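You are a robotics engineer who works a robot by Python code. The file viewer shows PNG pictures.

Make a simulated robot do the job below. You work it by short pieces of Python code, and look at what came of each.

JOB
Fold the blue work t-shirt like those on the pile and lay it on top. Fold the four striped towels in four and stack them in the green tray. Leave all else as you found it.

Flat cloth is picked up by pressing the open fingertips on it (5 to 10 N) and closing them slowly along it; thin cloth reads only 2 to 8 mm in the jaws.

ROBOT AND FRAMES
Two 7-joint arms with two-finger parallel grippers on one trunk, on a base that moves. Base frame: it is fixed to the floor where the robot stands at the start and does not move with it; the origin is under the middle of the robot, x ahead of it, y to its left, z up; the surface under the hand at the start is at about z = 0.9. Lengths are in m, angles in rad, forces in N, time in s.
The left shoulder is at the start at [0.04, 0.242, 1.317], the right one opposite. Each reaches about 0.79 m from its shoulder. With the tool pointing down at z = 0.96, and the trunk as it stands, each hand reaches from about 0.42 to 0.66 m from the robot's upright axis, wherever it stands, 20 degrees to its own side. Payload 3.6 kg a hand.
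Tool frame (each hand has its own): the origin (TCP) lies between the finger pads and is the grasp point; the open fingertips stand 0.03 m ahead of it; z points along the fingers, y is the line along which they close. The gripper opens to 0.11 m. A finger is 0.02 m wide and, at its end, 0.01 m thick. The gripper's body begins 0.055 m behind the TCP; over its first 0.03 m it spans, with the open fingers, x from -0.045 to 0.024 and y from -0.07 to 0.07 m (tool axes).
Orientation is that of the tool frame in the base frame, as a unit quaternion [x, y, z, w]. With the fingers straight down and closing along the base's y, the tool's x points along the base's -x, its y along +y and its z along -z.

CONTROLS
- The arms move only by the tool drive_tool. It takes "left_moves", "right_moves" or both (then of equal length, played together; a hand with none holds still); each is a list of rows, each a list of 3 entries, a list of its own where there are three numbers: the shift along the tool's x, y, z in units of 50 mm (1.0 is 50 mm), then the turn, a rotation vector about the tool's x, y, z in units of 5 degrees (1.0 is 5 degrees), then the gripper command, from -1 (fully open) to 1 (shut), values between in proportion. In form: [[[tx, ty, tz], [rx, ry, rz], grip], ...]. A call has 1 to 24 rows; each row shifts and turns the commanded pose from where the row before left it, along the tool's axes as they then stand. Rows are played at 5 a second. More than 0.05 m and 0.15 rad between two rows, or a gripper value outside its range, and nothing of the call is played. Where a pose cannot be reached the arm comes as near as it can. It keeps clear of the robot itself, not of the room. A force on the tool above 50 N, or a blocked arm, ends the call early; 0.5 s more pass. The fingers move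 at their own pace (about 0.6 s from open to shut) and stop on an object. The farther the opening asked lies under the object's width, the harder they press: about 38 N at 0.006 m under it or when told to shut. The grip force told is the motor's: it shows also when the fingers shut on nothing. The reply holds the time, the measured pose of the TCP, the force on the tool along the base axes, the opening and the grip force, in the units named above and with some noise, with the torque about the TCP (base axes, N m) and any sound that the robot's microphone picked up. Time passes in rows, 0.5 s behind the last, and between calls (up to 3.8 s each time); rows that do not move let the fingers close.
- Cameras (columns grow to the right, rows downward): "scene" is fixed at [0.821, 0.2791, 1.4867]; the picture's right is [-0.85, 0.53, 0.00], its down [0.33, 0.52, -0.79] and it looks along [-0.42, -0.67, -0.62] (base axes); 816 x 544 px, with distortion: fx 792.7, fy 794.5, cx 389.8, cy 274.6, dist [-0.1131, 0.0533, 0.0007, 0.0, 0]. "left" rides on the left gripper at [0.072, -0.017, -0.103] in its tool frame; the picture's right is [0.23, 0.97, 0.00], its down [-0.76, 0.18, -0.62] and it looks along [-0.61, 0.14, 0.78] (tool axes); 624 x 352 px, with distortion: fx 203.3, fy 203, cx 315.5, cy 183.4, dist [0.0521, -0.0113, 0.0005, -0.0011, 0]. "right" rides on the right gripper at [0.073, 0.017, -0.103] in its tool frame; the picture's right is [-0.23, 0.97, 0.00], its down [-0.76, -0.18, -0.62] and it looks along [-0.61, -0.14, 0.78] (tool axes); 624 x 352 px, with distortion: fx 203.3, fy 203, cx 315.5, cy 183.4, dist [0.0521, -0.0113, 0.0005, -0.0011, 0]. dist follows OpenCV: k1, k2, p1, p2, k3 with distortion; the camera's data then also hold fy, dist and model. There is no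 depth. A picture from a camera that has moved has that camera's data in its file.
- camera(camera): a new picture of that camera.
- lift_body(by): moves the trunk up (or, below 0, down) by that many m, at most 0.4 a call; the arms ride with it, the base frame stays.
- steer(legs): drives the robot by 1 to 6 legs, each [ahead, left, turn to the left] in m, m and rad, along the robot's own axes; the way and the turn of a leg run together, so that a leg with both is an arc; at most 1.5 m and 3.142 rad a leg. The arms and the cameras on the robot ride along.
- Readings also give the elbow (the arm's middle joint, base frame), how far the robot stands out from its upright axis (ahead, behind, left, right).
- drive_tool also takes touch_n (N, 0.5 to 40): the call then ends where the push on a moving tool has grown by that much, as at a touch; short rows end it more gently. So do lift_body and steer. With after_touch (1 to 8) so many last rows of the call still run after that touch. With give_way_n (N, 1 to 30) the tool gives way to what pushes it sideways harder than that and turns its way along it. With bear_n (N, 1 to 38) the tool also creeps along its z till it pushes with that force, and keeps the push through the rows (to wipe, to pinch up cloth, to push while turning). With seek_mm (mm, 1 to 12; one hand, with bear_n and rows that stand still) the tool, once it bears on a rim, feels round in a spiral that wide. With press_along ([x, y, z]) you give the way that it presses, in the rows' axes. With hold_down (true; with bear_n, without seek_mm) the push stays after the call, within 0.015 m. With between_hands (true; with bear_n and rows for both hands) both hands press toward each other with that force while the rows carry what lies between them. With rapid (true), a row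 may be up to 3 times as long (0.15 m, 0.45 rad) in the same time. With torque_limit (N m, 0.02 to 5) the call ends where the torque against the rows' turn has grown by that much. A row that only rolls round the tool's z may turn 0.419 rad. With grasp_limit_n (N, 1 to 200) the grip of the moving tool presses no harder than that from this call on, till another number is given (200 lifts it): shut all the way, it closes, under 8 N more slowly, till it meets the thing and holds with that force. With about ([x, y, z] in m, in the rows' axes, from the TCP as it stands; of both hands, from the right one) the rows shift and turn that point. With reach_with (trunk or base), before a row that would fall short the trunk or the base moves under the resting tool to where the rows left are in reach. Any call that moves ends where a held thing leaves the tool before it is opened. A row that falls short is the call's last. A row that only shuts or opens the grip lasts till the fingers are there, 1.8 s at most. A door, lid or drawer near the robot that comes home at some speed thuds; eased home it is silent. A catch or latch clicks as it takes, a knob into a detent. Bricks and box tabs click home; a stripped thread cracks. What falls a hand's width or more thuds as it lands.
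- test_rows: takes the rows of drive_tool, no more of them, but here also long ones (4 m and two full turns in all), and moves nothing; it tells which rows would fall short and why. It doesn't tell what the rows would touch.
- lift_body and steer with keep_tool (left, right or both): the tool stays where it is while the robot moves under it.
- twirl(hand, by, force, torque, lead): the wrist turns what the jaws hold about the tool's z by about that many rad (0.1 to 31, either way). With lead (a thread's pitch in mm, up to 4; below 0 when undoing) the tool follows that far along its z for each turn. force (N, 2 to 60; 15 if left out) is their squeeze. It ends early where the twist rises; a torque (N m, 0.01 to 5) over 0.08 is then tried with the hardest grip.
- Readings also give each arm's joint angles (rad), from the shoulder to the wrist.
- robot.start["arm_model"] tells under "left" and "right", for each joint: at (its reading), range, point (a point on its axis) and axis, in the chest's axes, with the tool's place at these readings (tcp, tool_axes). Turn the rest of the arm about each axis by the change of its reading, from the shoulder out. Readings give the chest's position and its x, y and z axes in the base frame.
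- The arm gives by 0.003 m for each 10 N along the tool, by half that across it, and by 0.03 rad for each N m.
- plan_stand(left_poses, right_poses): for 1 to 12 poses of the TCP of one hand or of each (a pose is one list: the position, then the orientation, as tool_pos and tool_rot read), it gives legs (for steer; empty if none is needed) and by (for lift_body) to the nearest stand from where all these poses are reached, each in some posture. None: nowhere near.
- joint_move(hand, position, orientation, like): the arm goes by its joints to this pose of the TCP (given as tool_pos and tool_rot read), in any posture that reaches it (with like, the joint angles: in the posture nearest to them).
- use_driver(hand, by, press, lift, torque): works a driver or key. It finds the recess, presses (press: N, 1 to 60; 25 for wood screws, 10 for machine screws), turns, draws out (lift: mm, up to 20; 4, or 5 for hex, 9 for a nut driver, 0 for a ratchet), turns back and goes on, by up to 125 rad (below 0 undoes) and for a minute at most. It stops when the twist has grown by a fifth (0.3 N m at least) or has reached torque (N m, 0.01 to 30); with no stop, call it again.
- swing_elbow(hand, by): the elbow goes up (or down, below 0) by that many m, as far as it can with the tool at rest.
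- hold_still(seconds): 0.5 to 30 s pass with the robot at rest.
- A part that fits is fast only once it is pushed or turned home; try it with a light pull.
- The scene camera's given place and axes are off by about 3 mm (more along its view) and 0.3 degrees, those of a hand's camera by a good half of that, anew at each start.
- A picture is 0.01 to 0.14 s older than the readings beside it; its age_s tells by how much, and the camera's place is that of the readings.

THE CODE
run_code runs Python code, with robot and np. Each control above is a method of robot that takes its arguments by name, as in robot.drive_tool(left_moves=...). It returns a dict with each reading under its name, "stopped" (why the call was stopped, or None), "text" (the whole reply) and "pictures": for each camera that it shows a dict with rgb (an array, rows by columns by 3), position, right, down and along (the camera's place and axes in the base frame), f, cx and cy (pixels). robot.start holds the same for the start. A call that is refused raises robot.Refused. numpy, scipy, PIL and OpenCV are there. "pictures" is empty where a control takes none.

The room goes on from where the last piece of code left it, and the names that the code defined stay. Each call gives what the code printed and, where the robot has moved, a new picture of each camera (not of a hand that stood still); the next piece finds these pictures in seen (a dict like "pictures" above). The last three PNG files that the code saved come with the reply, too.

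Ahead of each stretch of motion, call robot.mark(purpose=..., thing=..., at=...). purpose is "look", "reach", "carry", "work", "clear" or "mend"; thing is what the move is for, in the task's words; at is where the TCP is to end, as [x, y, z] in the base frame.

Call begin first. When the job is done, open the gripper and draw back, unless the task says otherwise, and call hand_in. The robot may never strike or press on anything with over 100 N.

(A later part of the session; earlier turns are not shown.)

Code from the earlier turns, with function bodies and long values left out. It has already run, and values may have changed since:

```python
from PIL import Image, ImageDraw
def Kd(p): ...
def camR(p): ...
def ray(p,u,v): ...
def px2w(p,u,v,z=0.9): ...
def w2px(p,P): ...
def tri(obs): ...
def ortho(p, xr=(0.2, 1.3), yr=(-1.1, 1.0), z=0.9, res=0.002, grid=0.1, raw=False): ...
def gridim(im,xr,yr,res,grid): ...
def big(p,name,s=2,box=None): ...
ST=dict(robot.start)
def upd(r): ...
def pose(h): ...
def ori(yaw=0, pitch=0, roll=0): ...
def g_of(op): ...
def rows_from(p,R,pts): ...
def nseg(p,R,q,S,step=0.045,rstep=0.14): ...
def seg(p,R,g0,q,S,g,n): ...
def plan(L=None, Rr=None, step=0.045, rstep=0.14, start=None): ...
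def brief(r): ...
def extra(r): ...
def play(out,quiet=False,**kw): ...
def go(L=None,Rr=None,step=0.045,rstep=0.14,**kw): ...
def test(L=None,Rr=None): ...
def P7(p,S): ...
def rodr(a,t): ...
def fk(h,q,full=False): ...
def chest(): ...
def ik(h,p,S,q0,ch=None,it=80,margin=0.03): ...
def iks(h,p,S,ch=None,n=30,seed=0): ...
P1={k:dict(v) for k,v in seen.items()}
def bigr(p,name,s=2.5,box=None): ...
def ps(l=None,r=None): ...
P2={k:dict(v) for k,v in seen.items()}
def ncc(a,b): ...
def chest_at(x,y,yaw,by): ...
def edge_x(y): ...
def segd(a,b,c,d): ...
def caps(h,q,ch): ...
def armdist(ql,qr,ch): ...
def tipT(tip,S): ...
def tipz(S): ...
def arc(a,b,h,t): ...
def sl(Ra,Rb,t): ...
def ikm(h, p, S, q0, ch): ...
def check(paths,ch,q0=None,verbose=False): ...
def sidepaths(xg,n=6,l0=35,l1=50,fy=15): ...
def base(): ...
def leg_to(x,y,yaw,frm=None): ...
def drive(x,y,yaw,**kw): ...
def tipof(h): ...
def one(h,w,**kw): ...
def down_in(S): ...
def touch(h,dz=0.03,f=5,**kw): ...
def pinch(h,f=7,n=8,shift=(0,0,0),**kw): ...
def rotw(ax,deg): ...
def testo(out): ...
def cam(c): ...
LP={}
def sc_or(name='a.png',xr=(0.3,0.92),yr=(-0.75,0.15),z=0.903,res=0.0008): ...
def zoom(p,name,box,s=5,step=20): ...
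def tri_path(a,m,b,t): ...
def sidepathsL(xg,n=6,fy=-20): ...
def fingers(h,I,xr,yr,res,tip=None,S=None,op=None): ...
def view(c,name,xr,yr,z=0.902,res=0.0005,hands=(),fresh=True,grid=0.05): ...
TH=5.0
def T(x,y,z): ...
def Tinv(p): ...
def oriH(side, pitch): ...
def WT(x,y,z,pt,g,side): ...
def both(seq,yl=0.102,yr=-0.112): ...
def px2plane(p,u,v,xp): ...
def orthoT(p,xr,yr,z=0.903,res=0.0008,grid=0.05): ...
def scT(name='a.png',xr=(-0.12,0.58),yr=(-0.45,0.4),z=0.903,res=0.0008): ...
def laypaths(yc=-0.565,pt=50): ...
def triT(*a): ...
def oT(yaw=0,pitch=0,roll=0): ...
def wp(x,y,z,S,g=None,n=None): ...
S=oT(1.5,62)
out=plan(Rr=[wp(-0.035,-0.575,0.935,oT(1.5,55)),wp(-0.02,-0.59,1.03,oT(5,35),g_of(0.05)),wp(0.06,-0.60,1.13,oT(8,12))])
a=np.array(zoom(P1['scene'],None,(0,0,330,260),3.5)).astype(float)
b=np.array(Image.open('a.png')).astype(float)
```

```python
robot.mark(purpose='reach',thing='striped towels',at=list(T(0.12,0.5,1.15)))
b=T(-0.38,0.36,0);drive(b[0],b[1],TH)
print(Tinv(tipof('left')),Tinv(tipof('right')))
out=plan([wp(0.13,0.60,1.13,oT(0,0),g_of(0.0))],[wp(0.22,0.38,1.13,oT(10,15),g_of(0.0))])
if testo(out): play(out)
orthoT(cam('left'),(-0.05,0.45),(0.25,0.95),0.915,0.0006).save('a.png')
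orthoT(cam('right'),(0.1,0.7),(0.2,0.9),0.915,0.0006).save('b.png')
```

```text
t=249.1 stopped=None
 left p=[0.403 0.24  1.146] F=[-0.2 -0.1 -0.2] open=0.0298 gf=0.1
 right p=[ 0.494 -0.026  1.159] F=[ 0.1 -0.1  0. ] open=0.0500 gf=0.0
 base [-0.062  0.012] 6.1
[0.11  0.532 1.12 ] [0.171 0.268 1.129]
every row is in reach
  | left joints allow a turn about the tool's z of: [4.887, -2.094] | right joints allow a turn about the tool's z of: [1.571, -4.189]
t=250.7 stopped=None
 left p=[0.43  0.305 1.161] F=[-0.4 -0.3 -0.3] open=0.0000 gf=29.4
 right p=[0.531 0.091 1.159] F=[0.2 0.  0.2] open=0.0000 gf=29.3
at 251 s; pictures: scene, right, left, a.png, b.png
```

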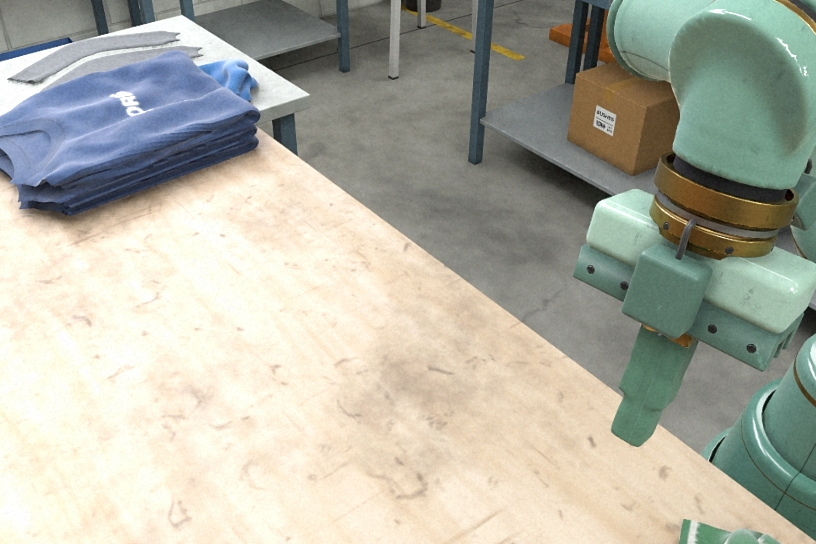

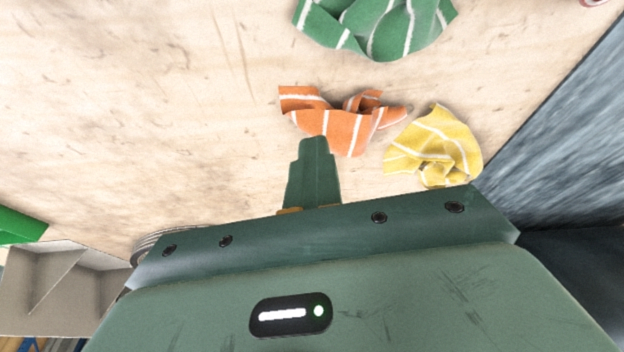

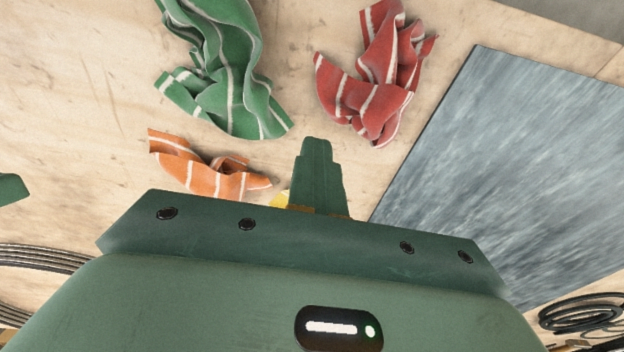

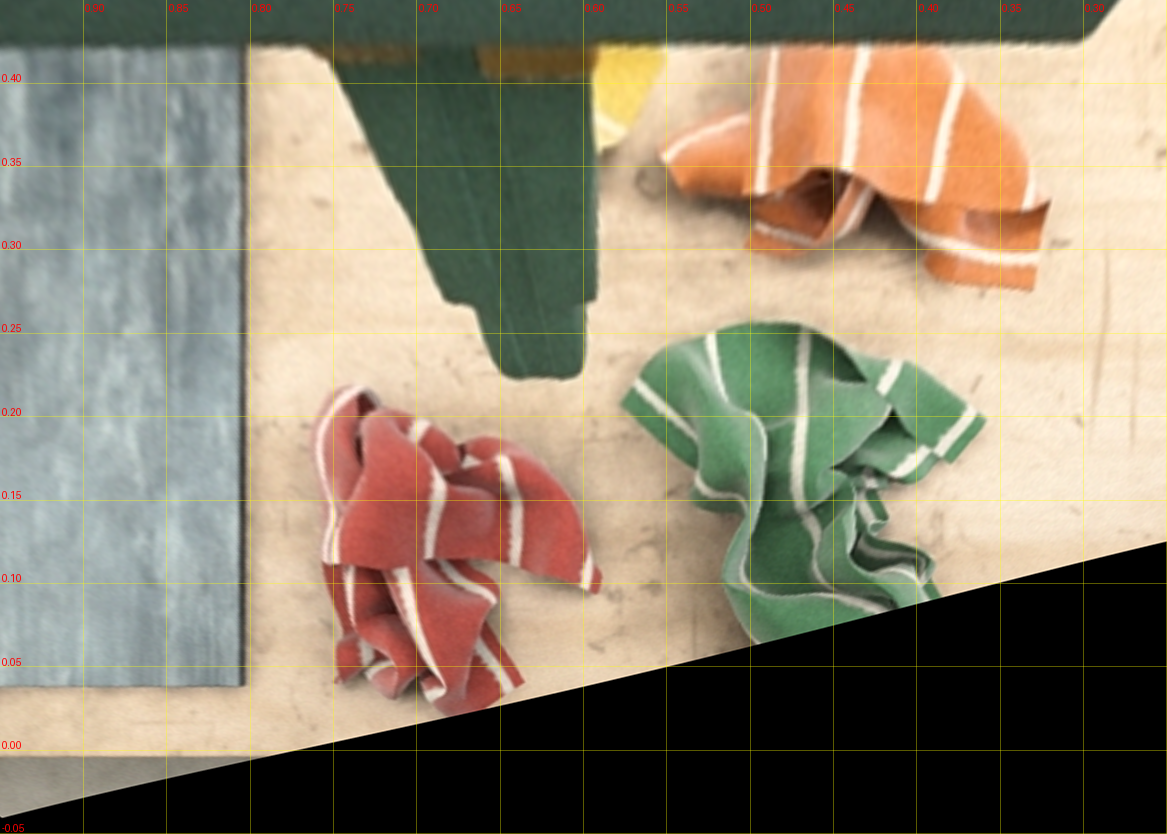

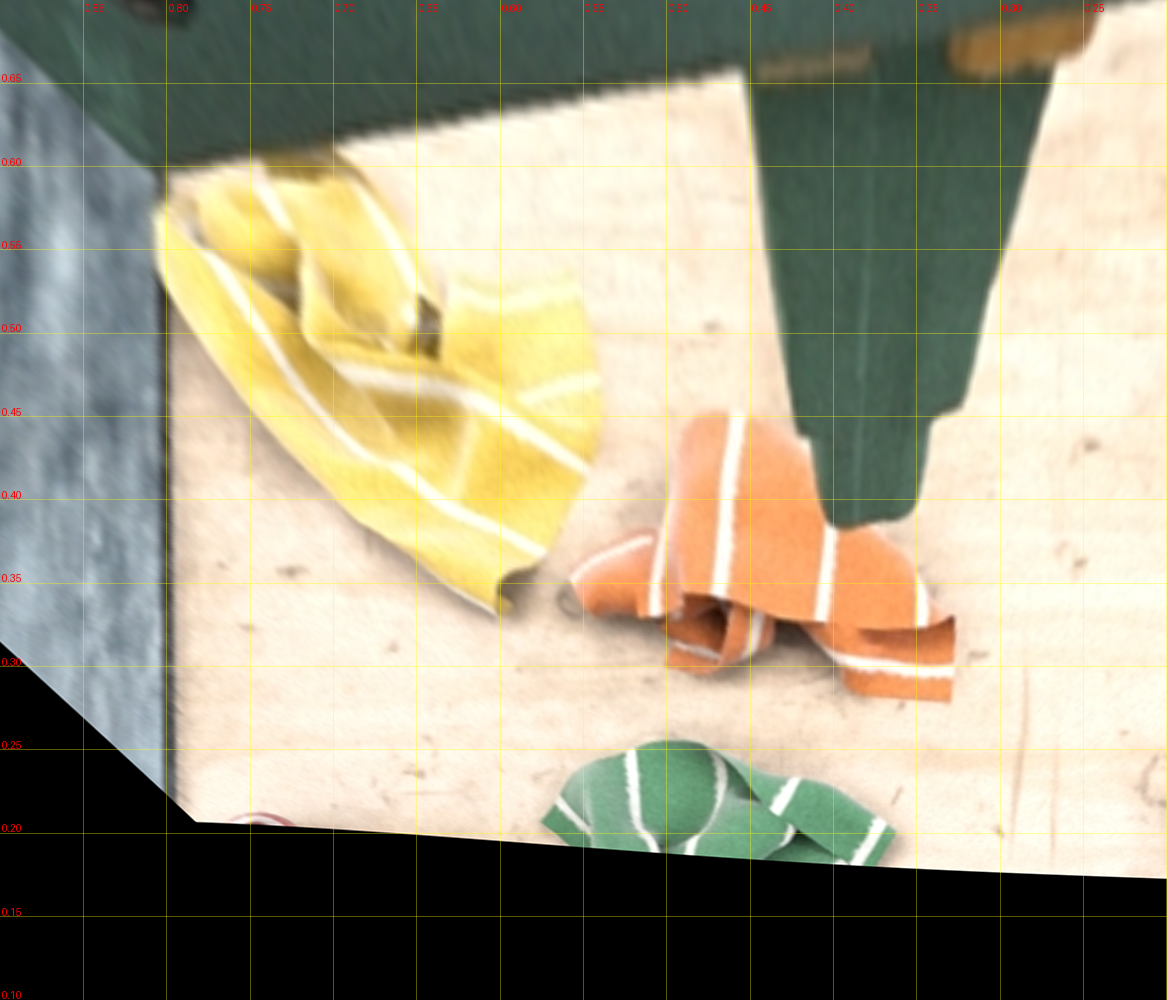

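```python
P5={'left':LP['left'],'right':LP['right']}
zoom(P5['left'],'a.png',(135,0,315,160),6.5)
zoom(P2['left'],'b.png',(150,0,390,140),5)
zoom(P5['right'],'c.png',(270,0,500,190),5)
```

```text
at 251 s; pictures: a.png, b.png, c.png
```

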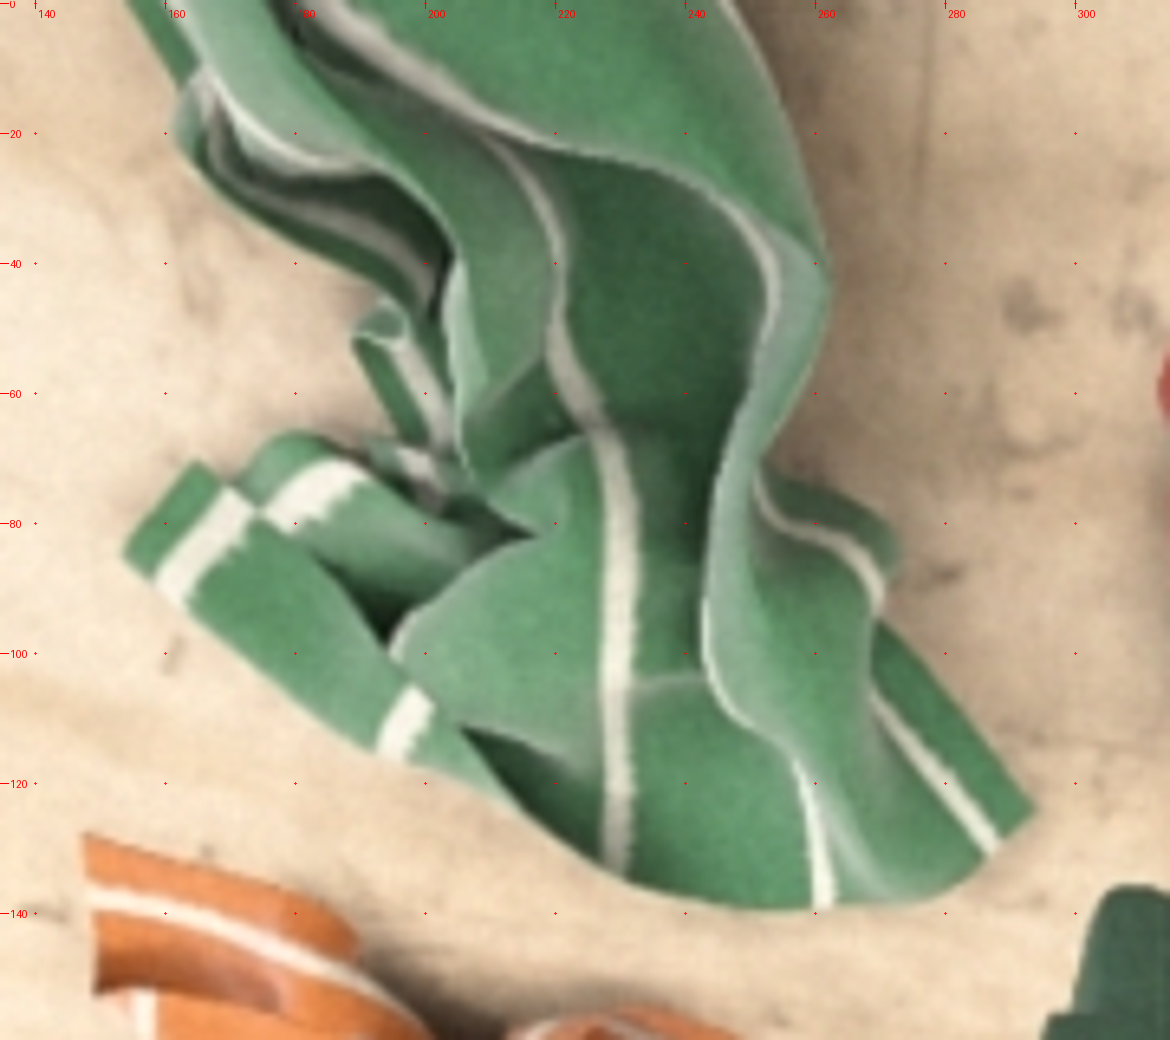

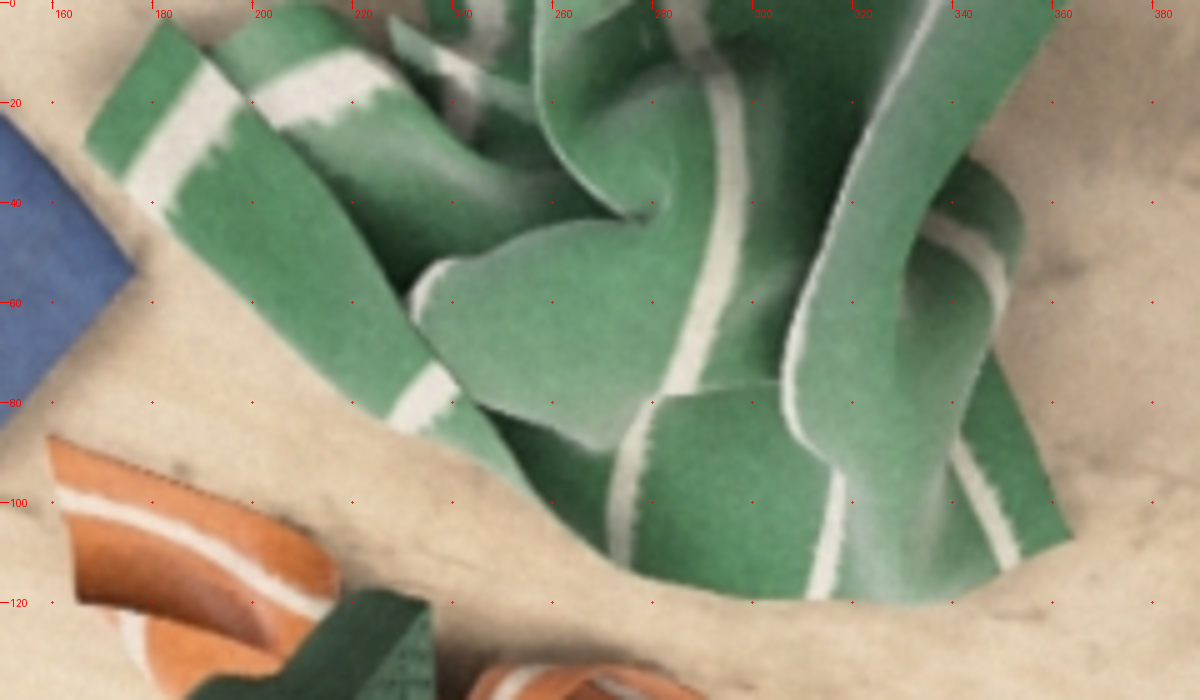

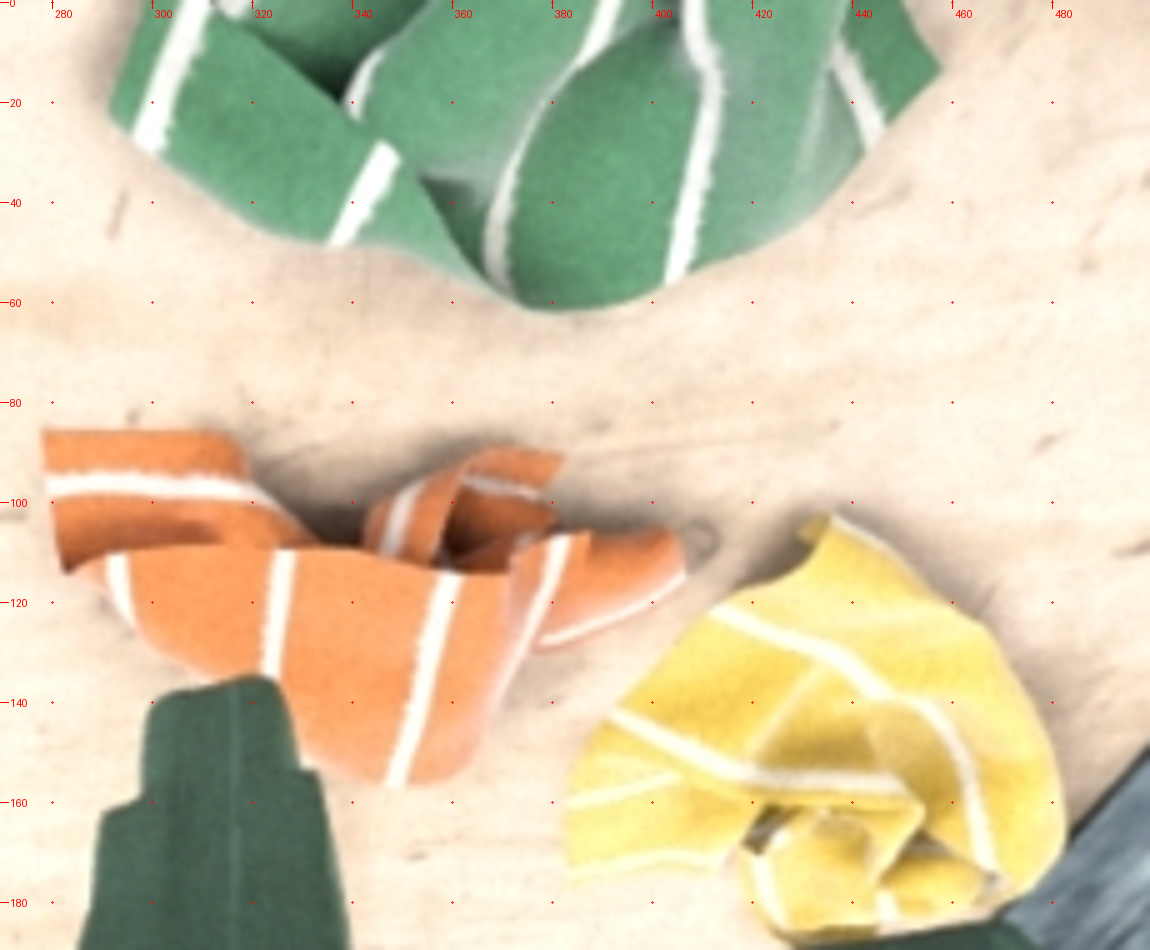

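```python
Lc,Rc,L2_=P5['left'],P5['right'],P2['left']
print('G1');triT((Lc,293,124),(Rc,457,14),(L2_,364,107))
print('G2');triT((Lc,165,71),(L2_,183,4))
print('G2fold');triT((Lc,154,85),(Rc,291,23),(L2_,166,29))
print('s4');triT((Lc,199,106),(Rc,347,29),(L2_,239,74))
print('s3');triT((Lc,229,134),(Rc,370,58),(L2_,274,113))
print('s2');triT((Lc,261,139),(Rc,405,56),(L2_,314,119))
print('O1');triT((Lc,148,128),(Rc,278,86),(L2_,159,87))
zoom(Lc,'a.png',(295,0,455,160),6.5)
```

```text
G1
[0.208 0.577 0.912] [0.4 0.1 0.7]
G2
[0.172 0.381 0.914] [0.9 1.4]
G2fold
[0.199 0.362 0.916] [1.9 2.8 1.5]
s4
[0.206 0.431 0.934] [1.  0.9 1.4]
s3
[0.247 0.47  0.924] [0.8 1.6 1.2]
s2
[0.252 0.524 0.911] [0.8 0.8 1.4]
O1
[0.281 0.328 0.907] [1.3 1.7 1.5]
at 251 s; pictures: a.png
```

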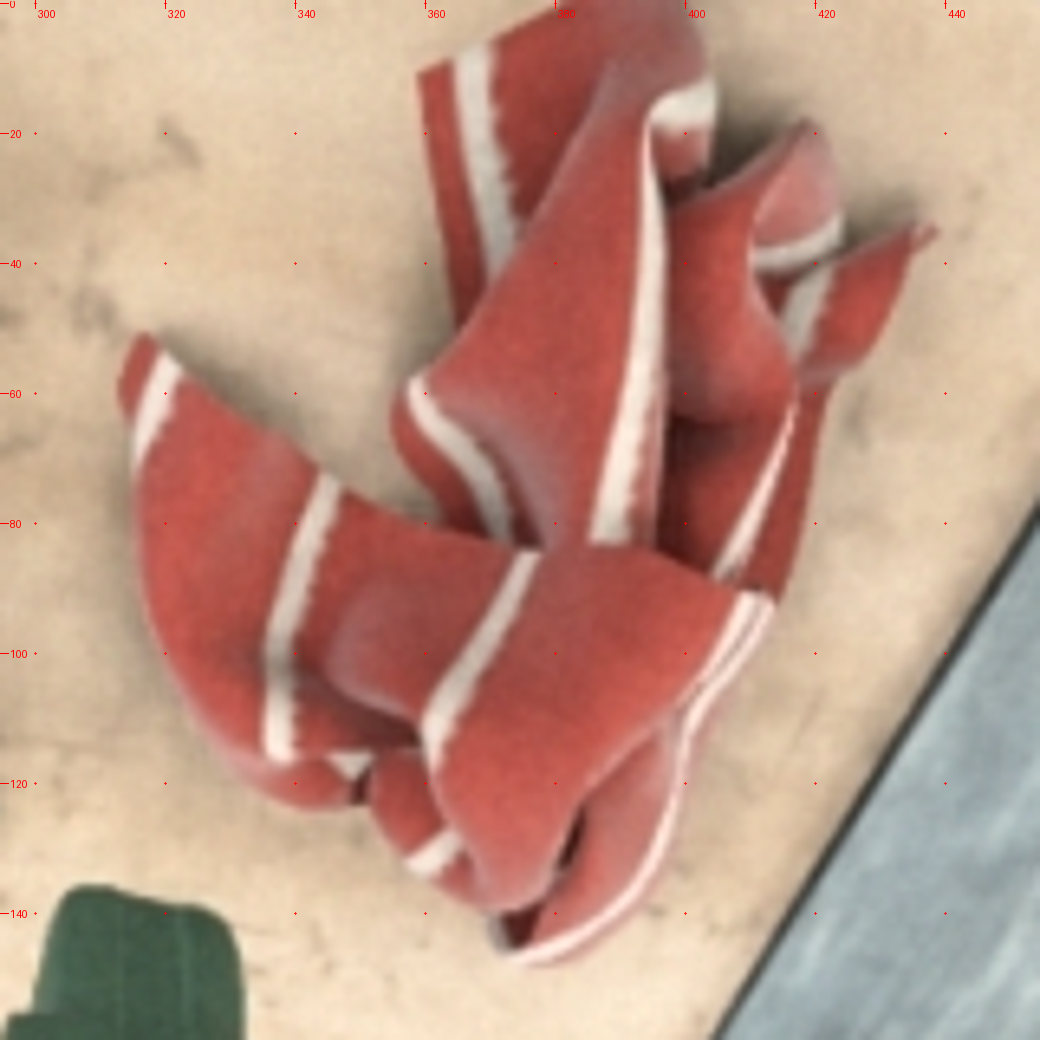

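```python
def viewT(c,name,xr,yr,z=0.905,res=0.0004,hands=(),fresh=True,grid=0.05):
    p=cam(c) if fresh else LP[c]
    I=orthoT(p,xr,yr,z,res,grid);d=ImageDraw.Draw(I,'RGBA')
    for h in hands:
        S=pose(h)[1];tip=tipof(h);op=ST[h+'_opening']
        for sg in(-1,1):
            pts=[Tinv(tip+S.apply([a,sg*(op/2+b),0])) for a,b in((-0.01,0),(0.01,0),(0.01,0.01),(-0.01,0.01))]
            d.polygon([((yr[1]-q[1])/res,(xr[1]-q[0])/res) for q in pts],outline=(255,0,255,255))
    I.save(name)
robot.mark(purpose='reach',thing='corner of the green striped towel',at=list(T(0.208,0.555,0.93)))
r=upd(robot.lift_body(by=-0.10));extra(r)
S=oT(-90,18)
out=plan([wp(0.208,0.553,0.955,S,g_of(0.04))],[wp(0.10,0.22,1.08,oT(20,25),g_of(0.06))])
if testo(out): play(out)
viewT('left','a.png',(0.1,0.32),(0.4,0.66),z=0.908,hands=['left'],res=0.0003)
```

```text
every row is in reach
  | left joints allow a turn about the tool's z of: [2.618, -3.665] | right joints allow a turn about the tool's z of: [1.396, -5.061]
t=255.5 stopped=None
 left p=[0.512 0.273 0.982] F=[-0.2  0.2 -0.4] open=0.0398 gf=0.1
 right p=[ 0.422 -0.082  1.106] F=[0.2 0.1 0. ] open=0.0601 gf=0.1
at 255 s; pictures: scene, right, left, a.png
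```

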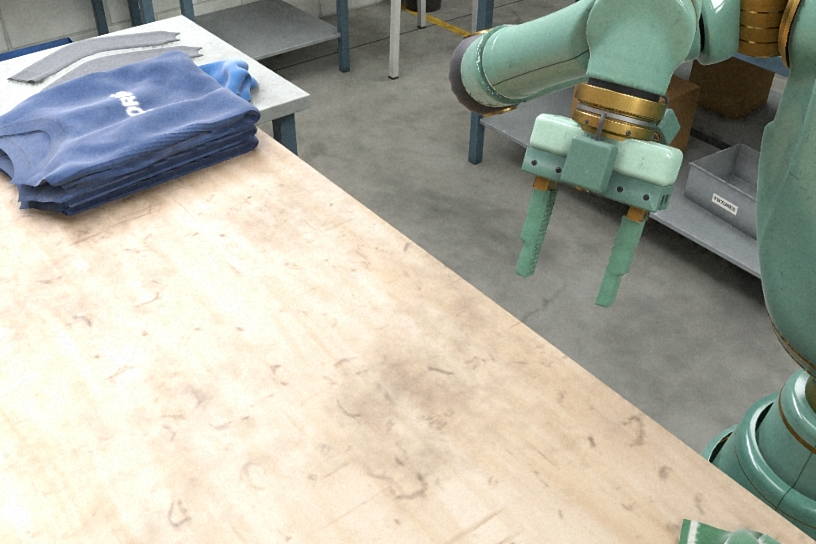

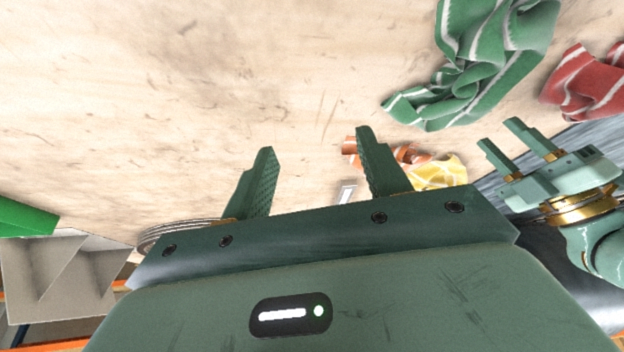

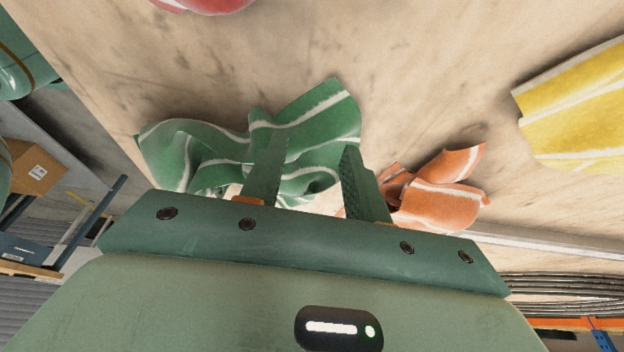

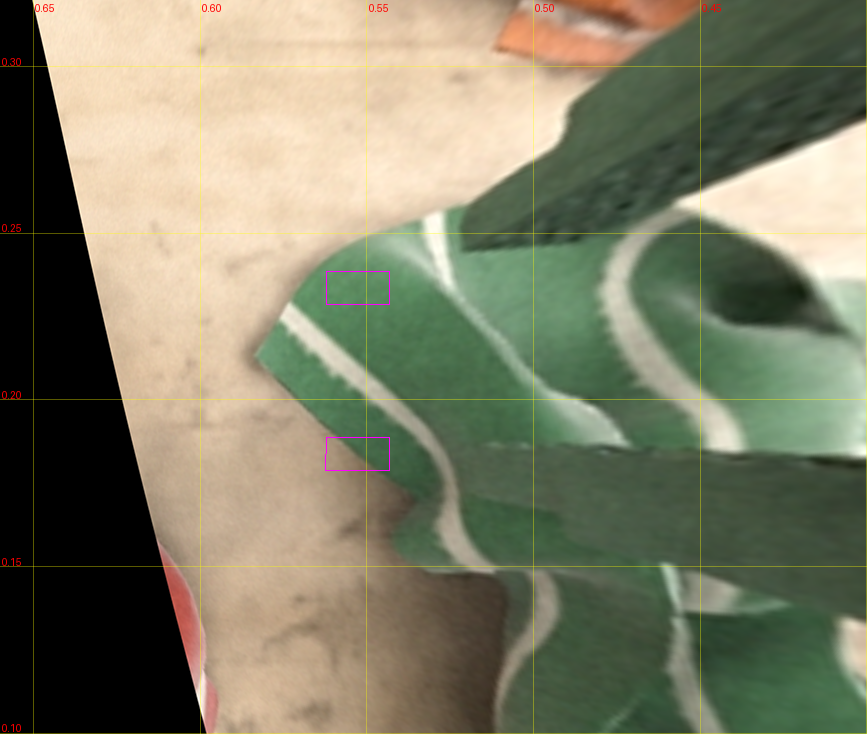

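```python
def grab(h,x,y,S,op,z0=0.918,f=6,n=5,dz=0.025):
    one(h,[wp(x,y,z0,S,g_of(op))],quiet=True)
    touch(h,dz,4,quiet=True);t=Tinv(tipof(h))
    r=pinch(h,f,n,quiet=True)
    print(h,'touched at',t,'opening',r[h+'_opening'],'grip',r[h+'_grip_force'],'F',r[h+'_wrist_force'])
grab('left',0.215,0.552,S,0.036)
```

```text
left touched at [0.215 0.552 0.904] opening 0.0 grip 13.5 F [-1.3, 0.0, 5.3]
at 265 s; pictures: scene, left
```

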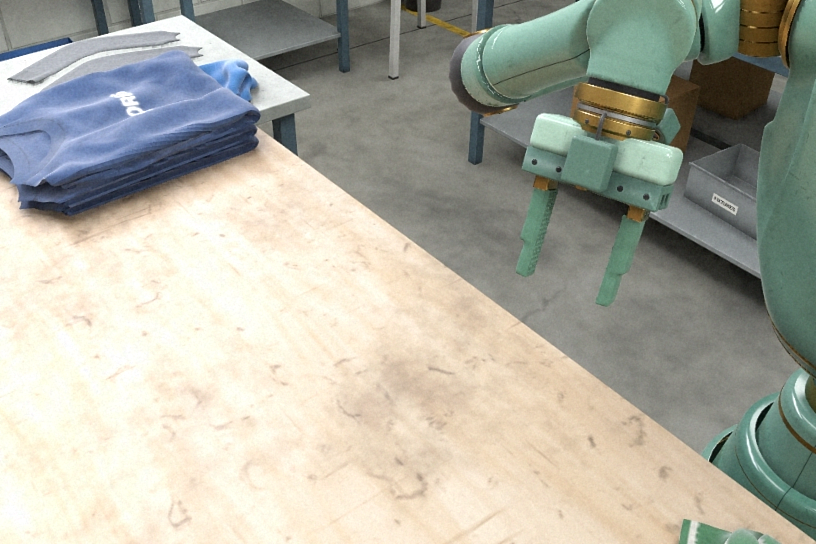

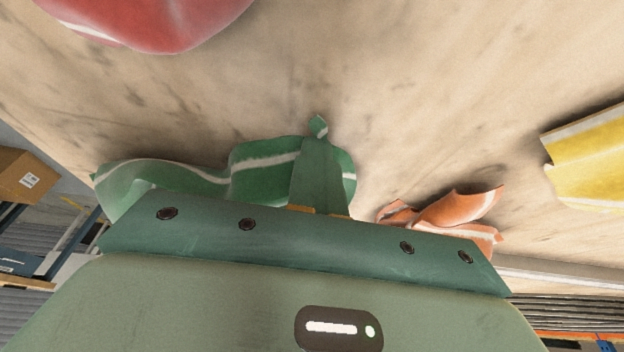

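```python
robot.mark(purpose='carry',thing='green striped towel to the free part of the table',at=list(T(0.15,0.05,1.38)))
S2=oT(-75,20)
out=plan([wp(0.20,0.535,0.97,S,1),wp(0.15,0.48,1.17,S2,1)],step=0.035)
if testo(out): play(out)
cam('right');zoom(LP['right'],'a.png',(300,0,624,260),3.5)
```

```text
every row is in reach
  | left joints allow a turn about the tool's z of: [3.84, -3.142]
t=267.9 stopped=None
 left p=[0.457 0.195 1.196] F=[ 0.3  0.1 -0.5] open=0.0000 gf=14.2
 right p=[ 0.422 -0.082  1.106] F=[0.  0.1 0.3] open=0.0601 gf=0.0
at 268 s; pictures: scene, left, a.png
```

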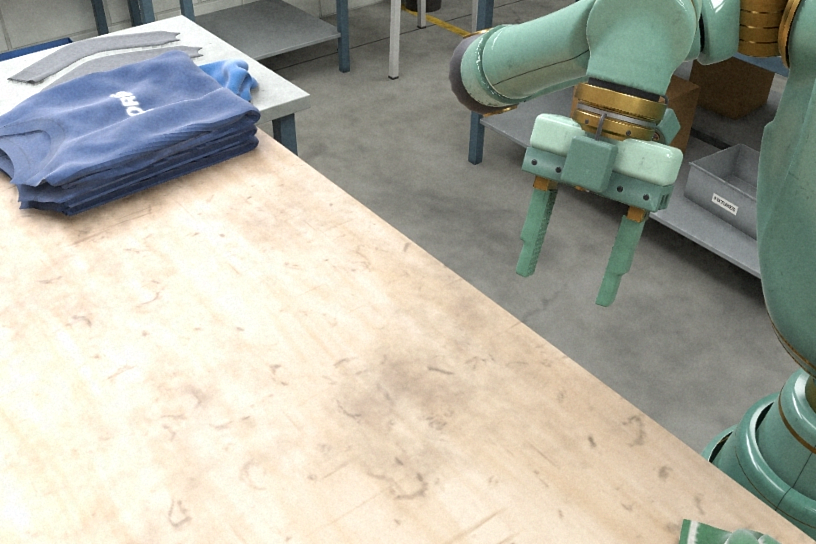

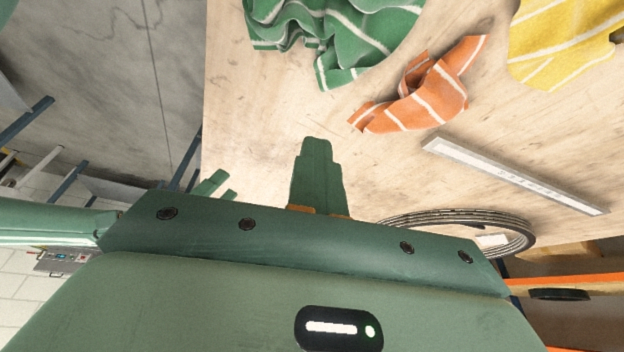

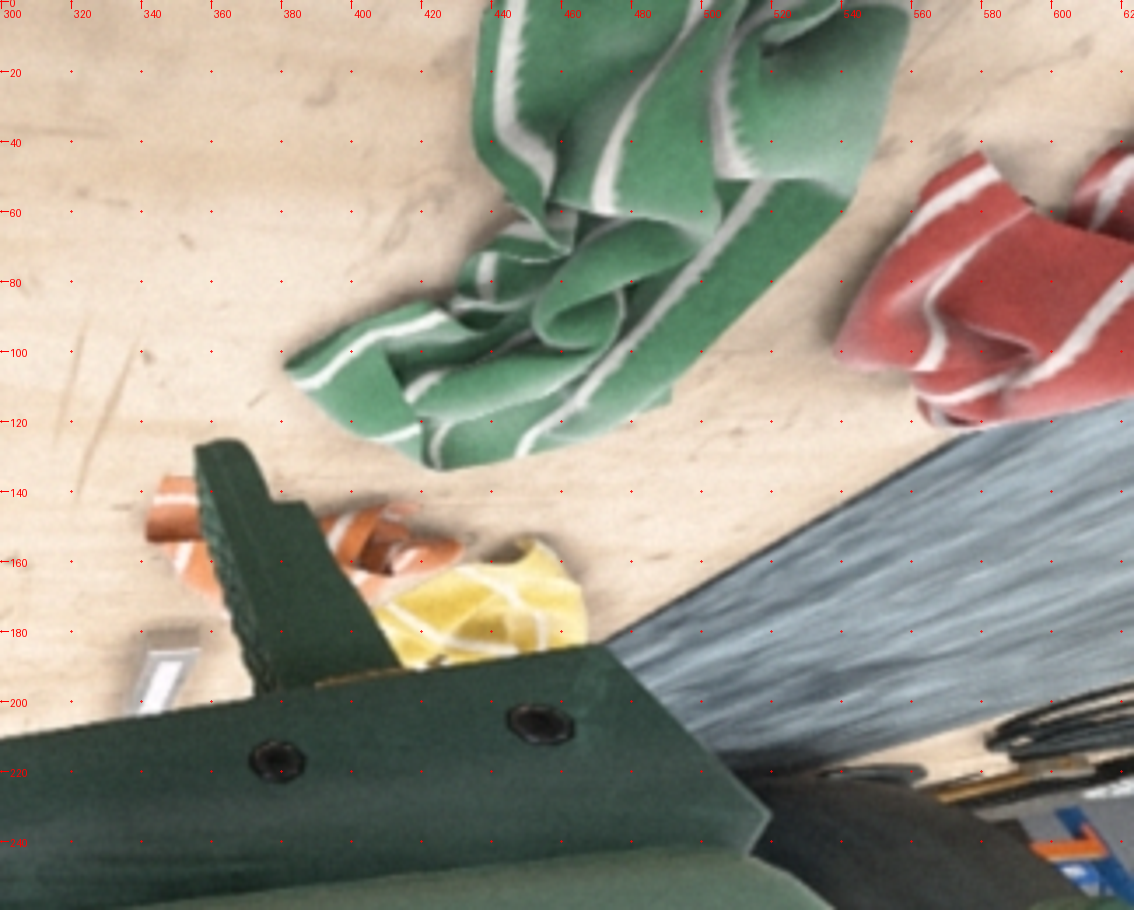

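```python
robot.mark(purpose='mend',thing='corner of the green striped towel',at=list(T(0.2,0.55,0.95)))
S=oT(-90,10)
go([wp(0.19,0.56,1.0,S,g_of(0.055))],quiet=True)
zoom(cam('left'),'a.png',(130,0,470,220),3.5)
viewT('left','b.png',(0.02,0.32),(0.33,0.66),z=0.91,hands=['left'],res=0.0004,fresh=False)
```

```text
at 270 s; pictures: scene, left, a.png, b.png
```

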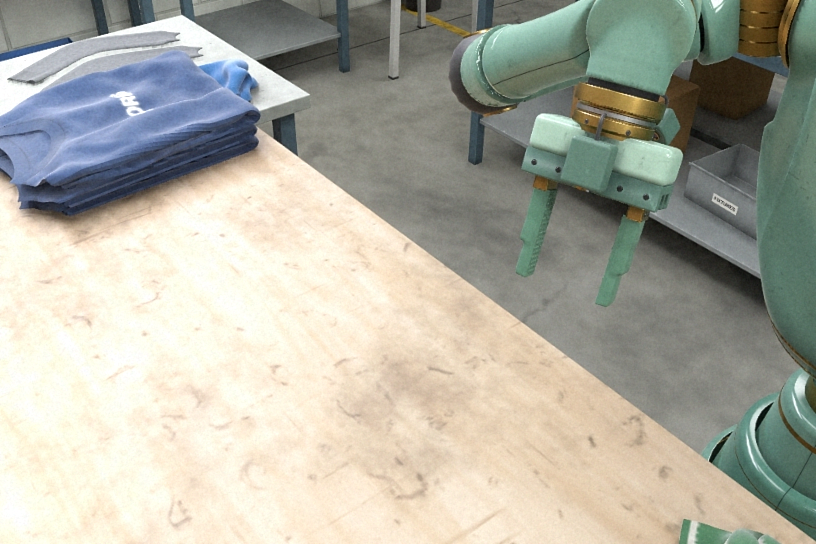

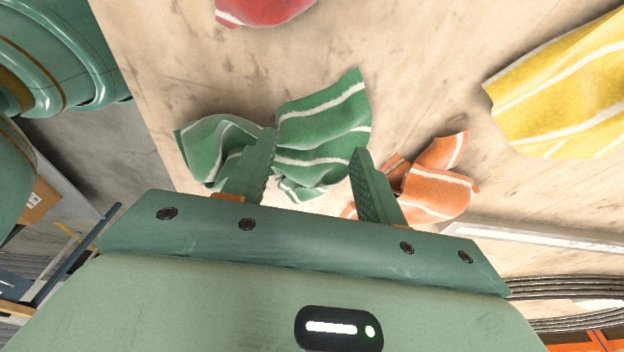

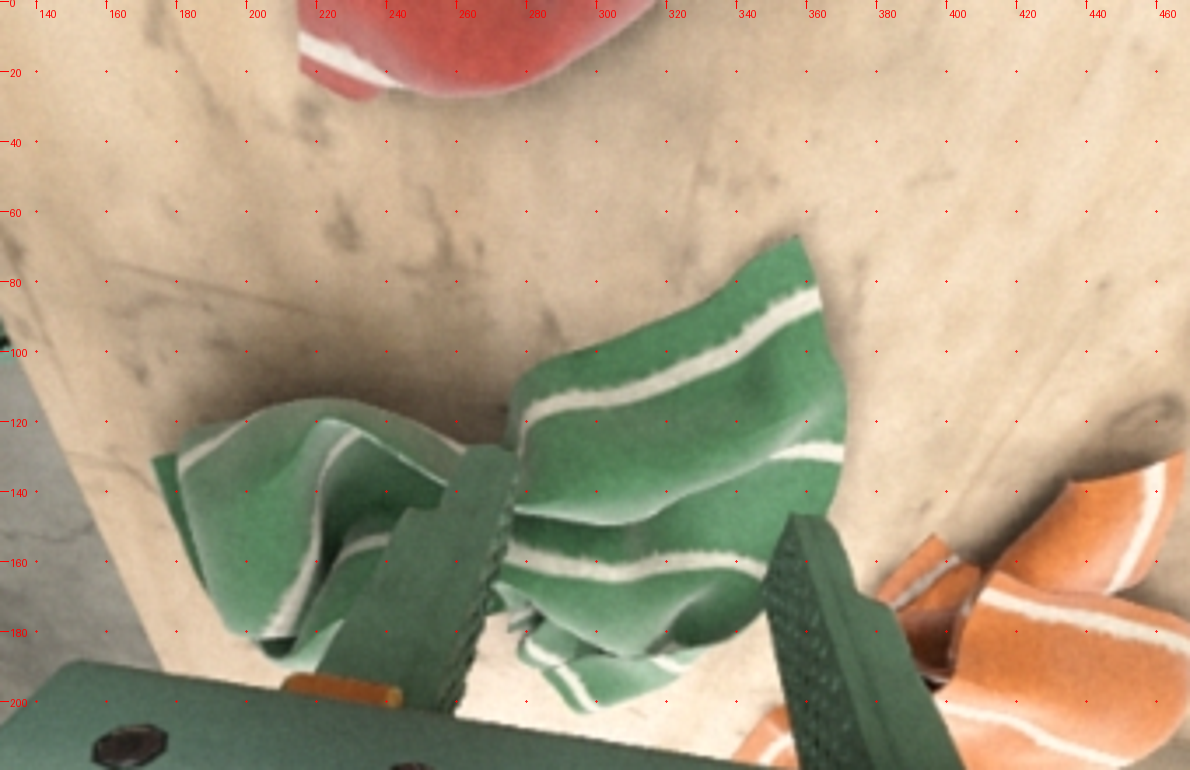

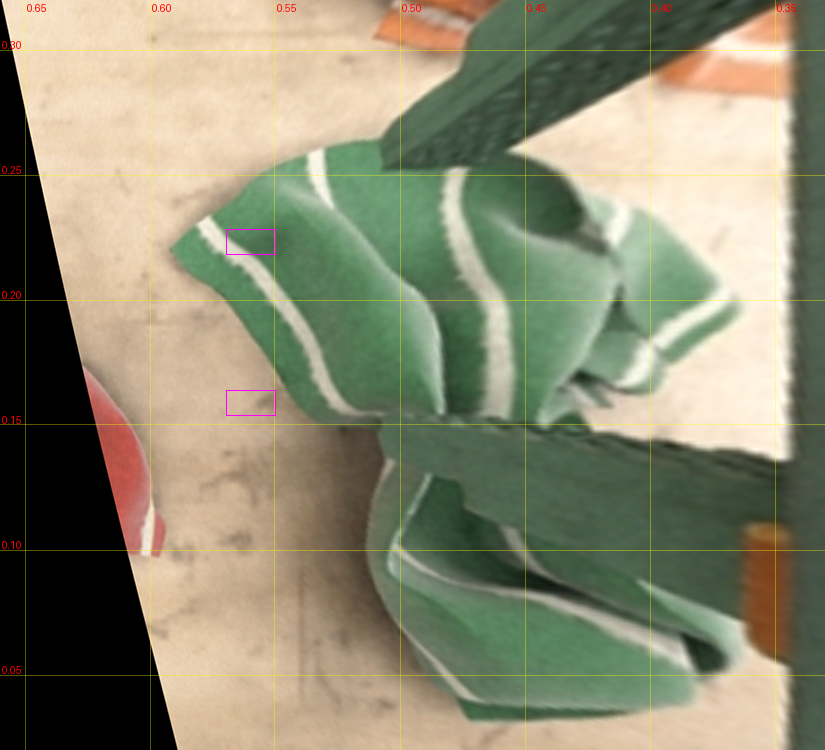

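```python
grab('left',0.212,0.55,S,0.055,z0=0.925,f=8,n=8,dz=0.03)
```

```text
left touched at [0.212 0.55  0.902] opening 0.0025 grip 36.5 F [-1.6, -0.7, 7.1]
at 276 s; pictures: scene, left
```

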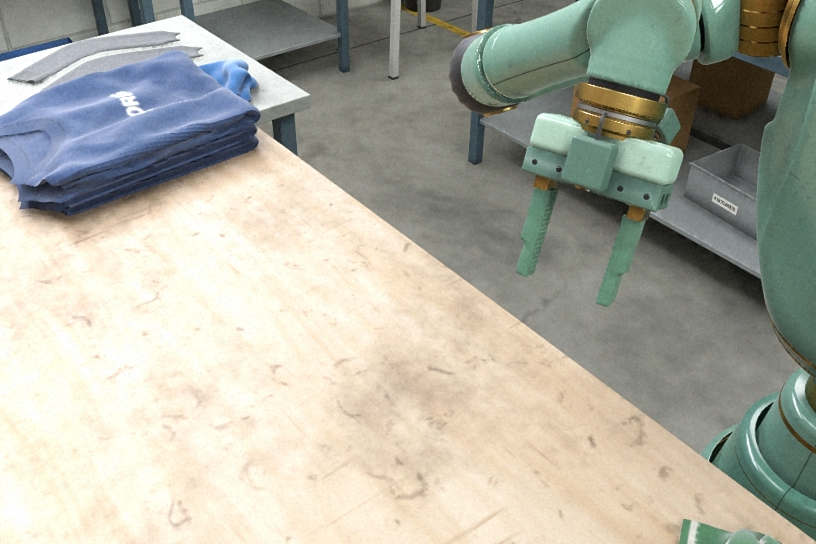

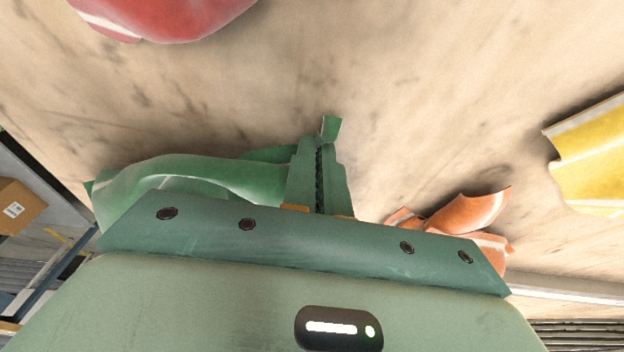

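```python
robot.mark(purpose='carry',thing='green striped towel to the free part of the table',at=list(T(0.14,0.05,1.38)))
S2=oT(-70,15)
out=plan([wp(0.20,0.535,0.97,S,1),wp(0.14,0.45,1.18,S2,1)],[wp(0.07,0.19,1.04,oT(35,35),g_of(0.06)),wp(0.03,0.14,0.98,oT(50,50),g_of(0.06))],step=0.035)
if testo(out): play(out)
if ST['left_opening']>0.001:
    r=upd(robot.lift_body(by=0.17));extra(r)
    b=T(-0.40,-0.05,0);drive(b[0],b[1],TH)
print(Tinv(tipof('left')),Tinv(tipof('right')))
```

```text
every row is in reach
  | left joints allow a turn about the tool's z of: [4.014, -2.967] | right joints allow a turn about the tool's z of: [2.793, -3.316]
t=278.7 stopped=None
 left p=[0.448 0.162 1.204] F=[-0.1 -0.4 -0.7] open=0.0024 gf=36.5
 right p=[ 0.358 -0.181  1.   ] F=[1.1 0.  0.6] open=0.0601 gf=0.1
t=285.4 stopped=None
 left p=[ 0.473 -0.248  1.374] F=[-0.1  0.1 -0.4] open=0.0024 gf=36.6
 right p=[ 0.378 -0.591  1.169] F=[ 0.6 -0.2 -0.3] open=0.0601 gf=0.1
 base [-0.044 -0.39 ] 5.4
[0.127 0.039 1.345] [ 0.015 -0.269  1.15 ]
at 286 s; pictures: scene, right, left
```

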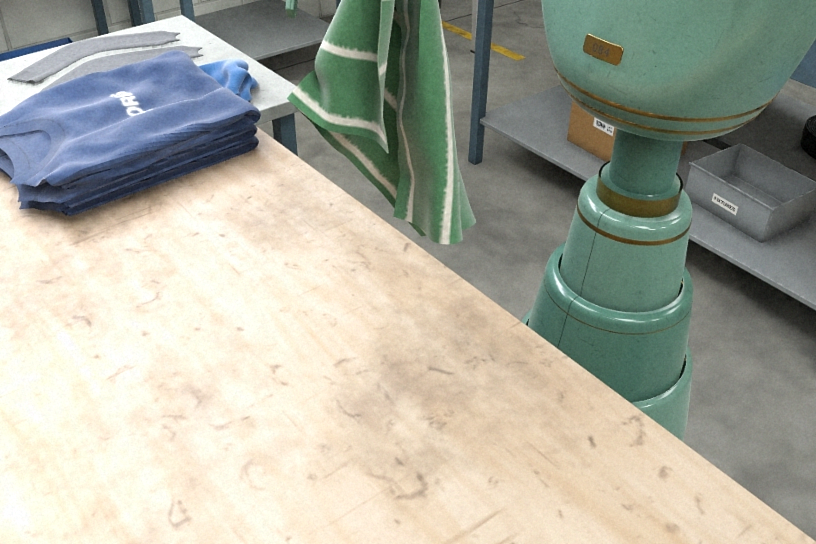

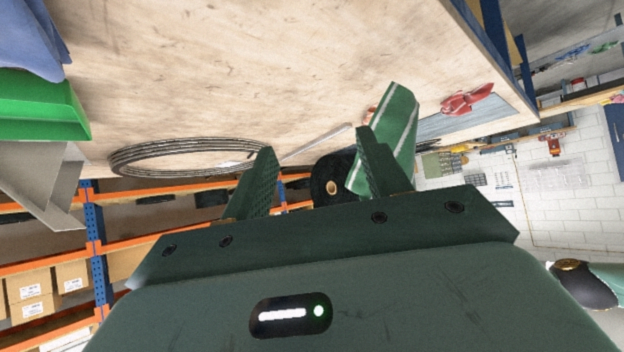

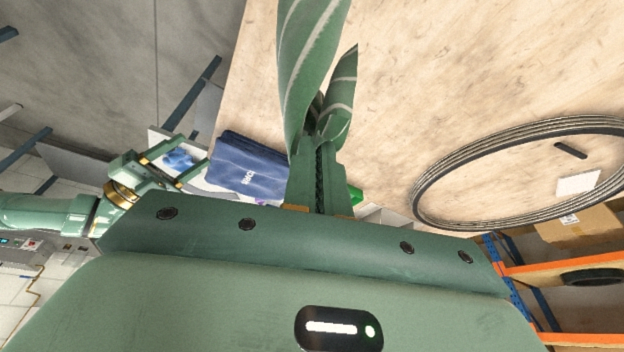

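```python
upd(robot.hold_still(seconds=1.5))
def snap():
    for c in('scene','left','right'): cam(c)
    return LP['scene'],LP['left'],LP['right']
S_,L_,R_=snap()
zoom(S_,'a.png',(260,0,520,270),4);zoom(R_,'b.png',(310,60,460,210),6);zoom(L_,'c.png',(240,0,400,180),5)
```

```text
at 292 s; pictures: scene, a.png, b.png, c.png
```

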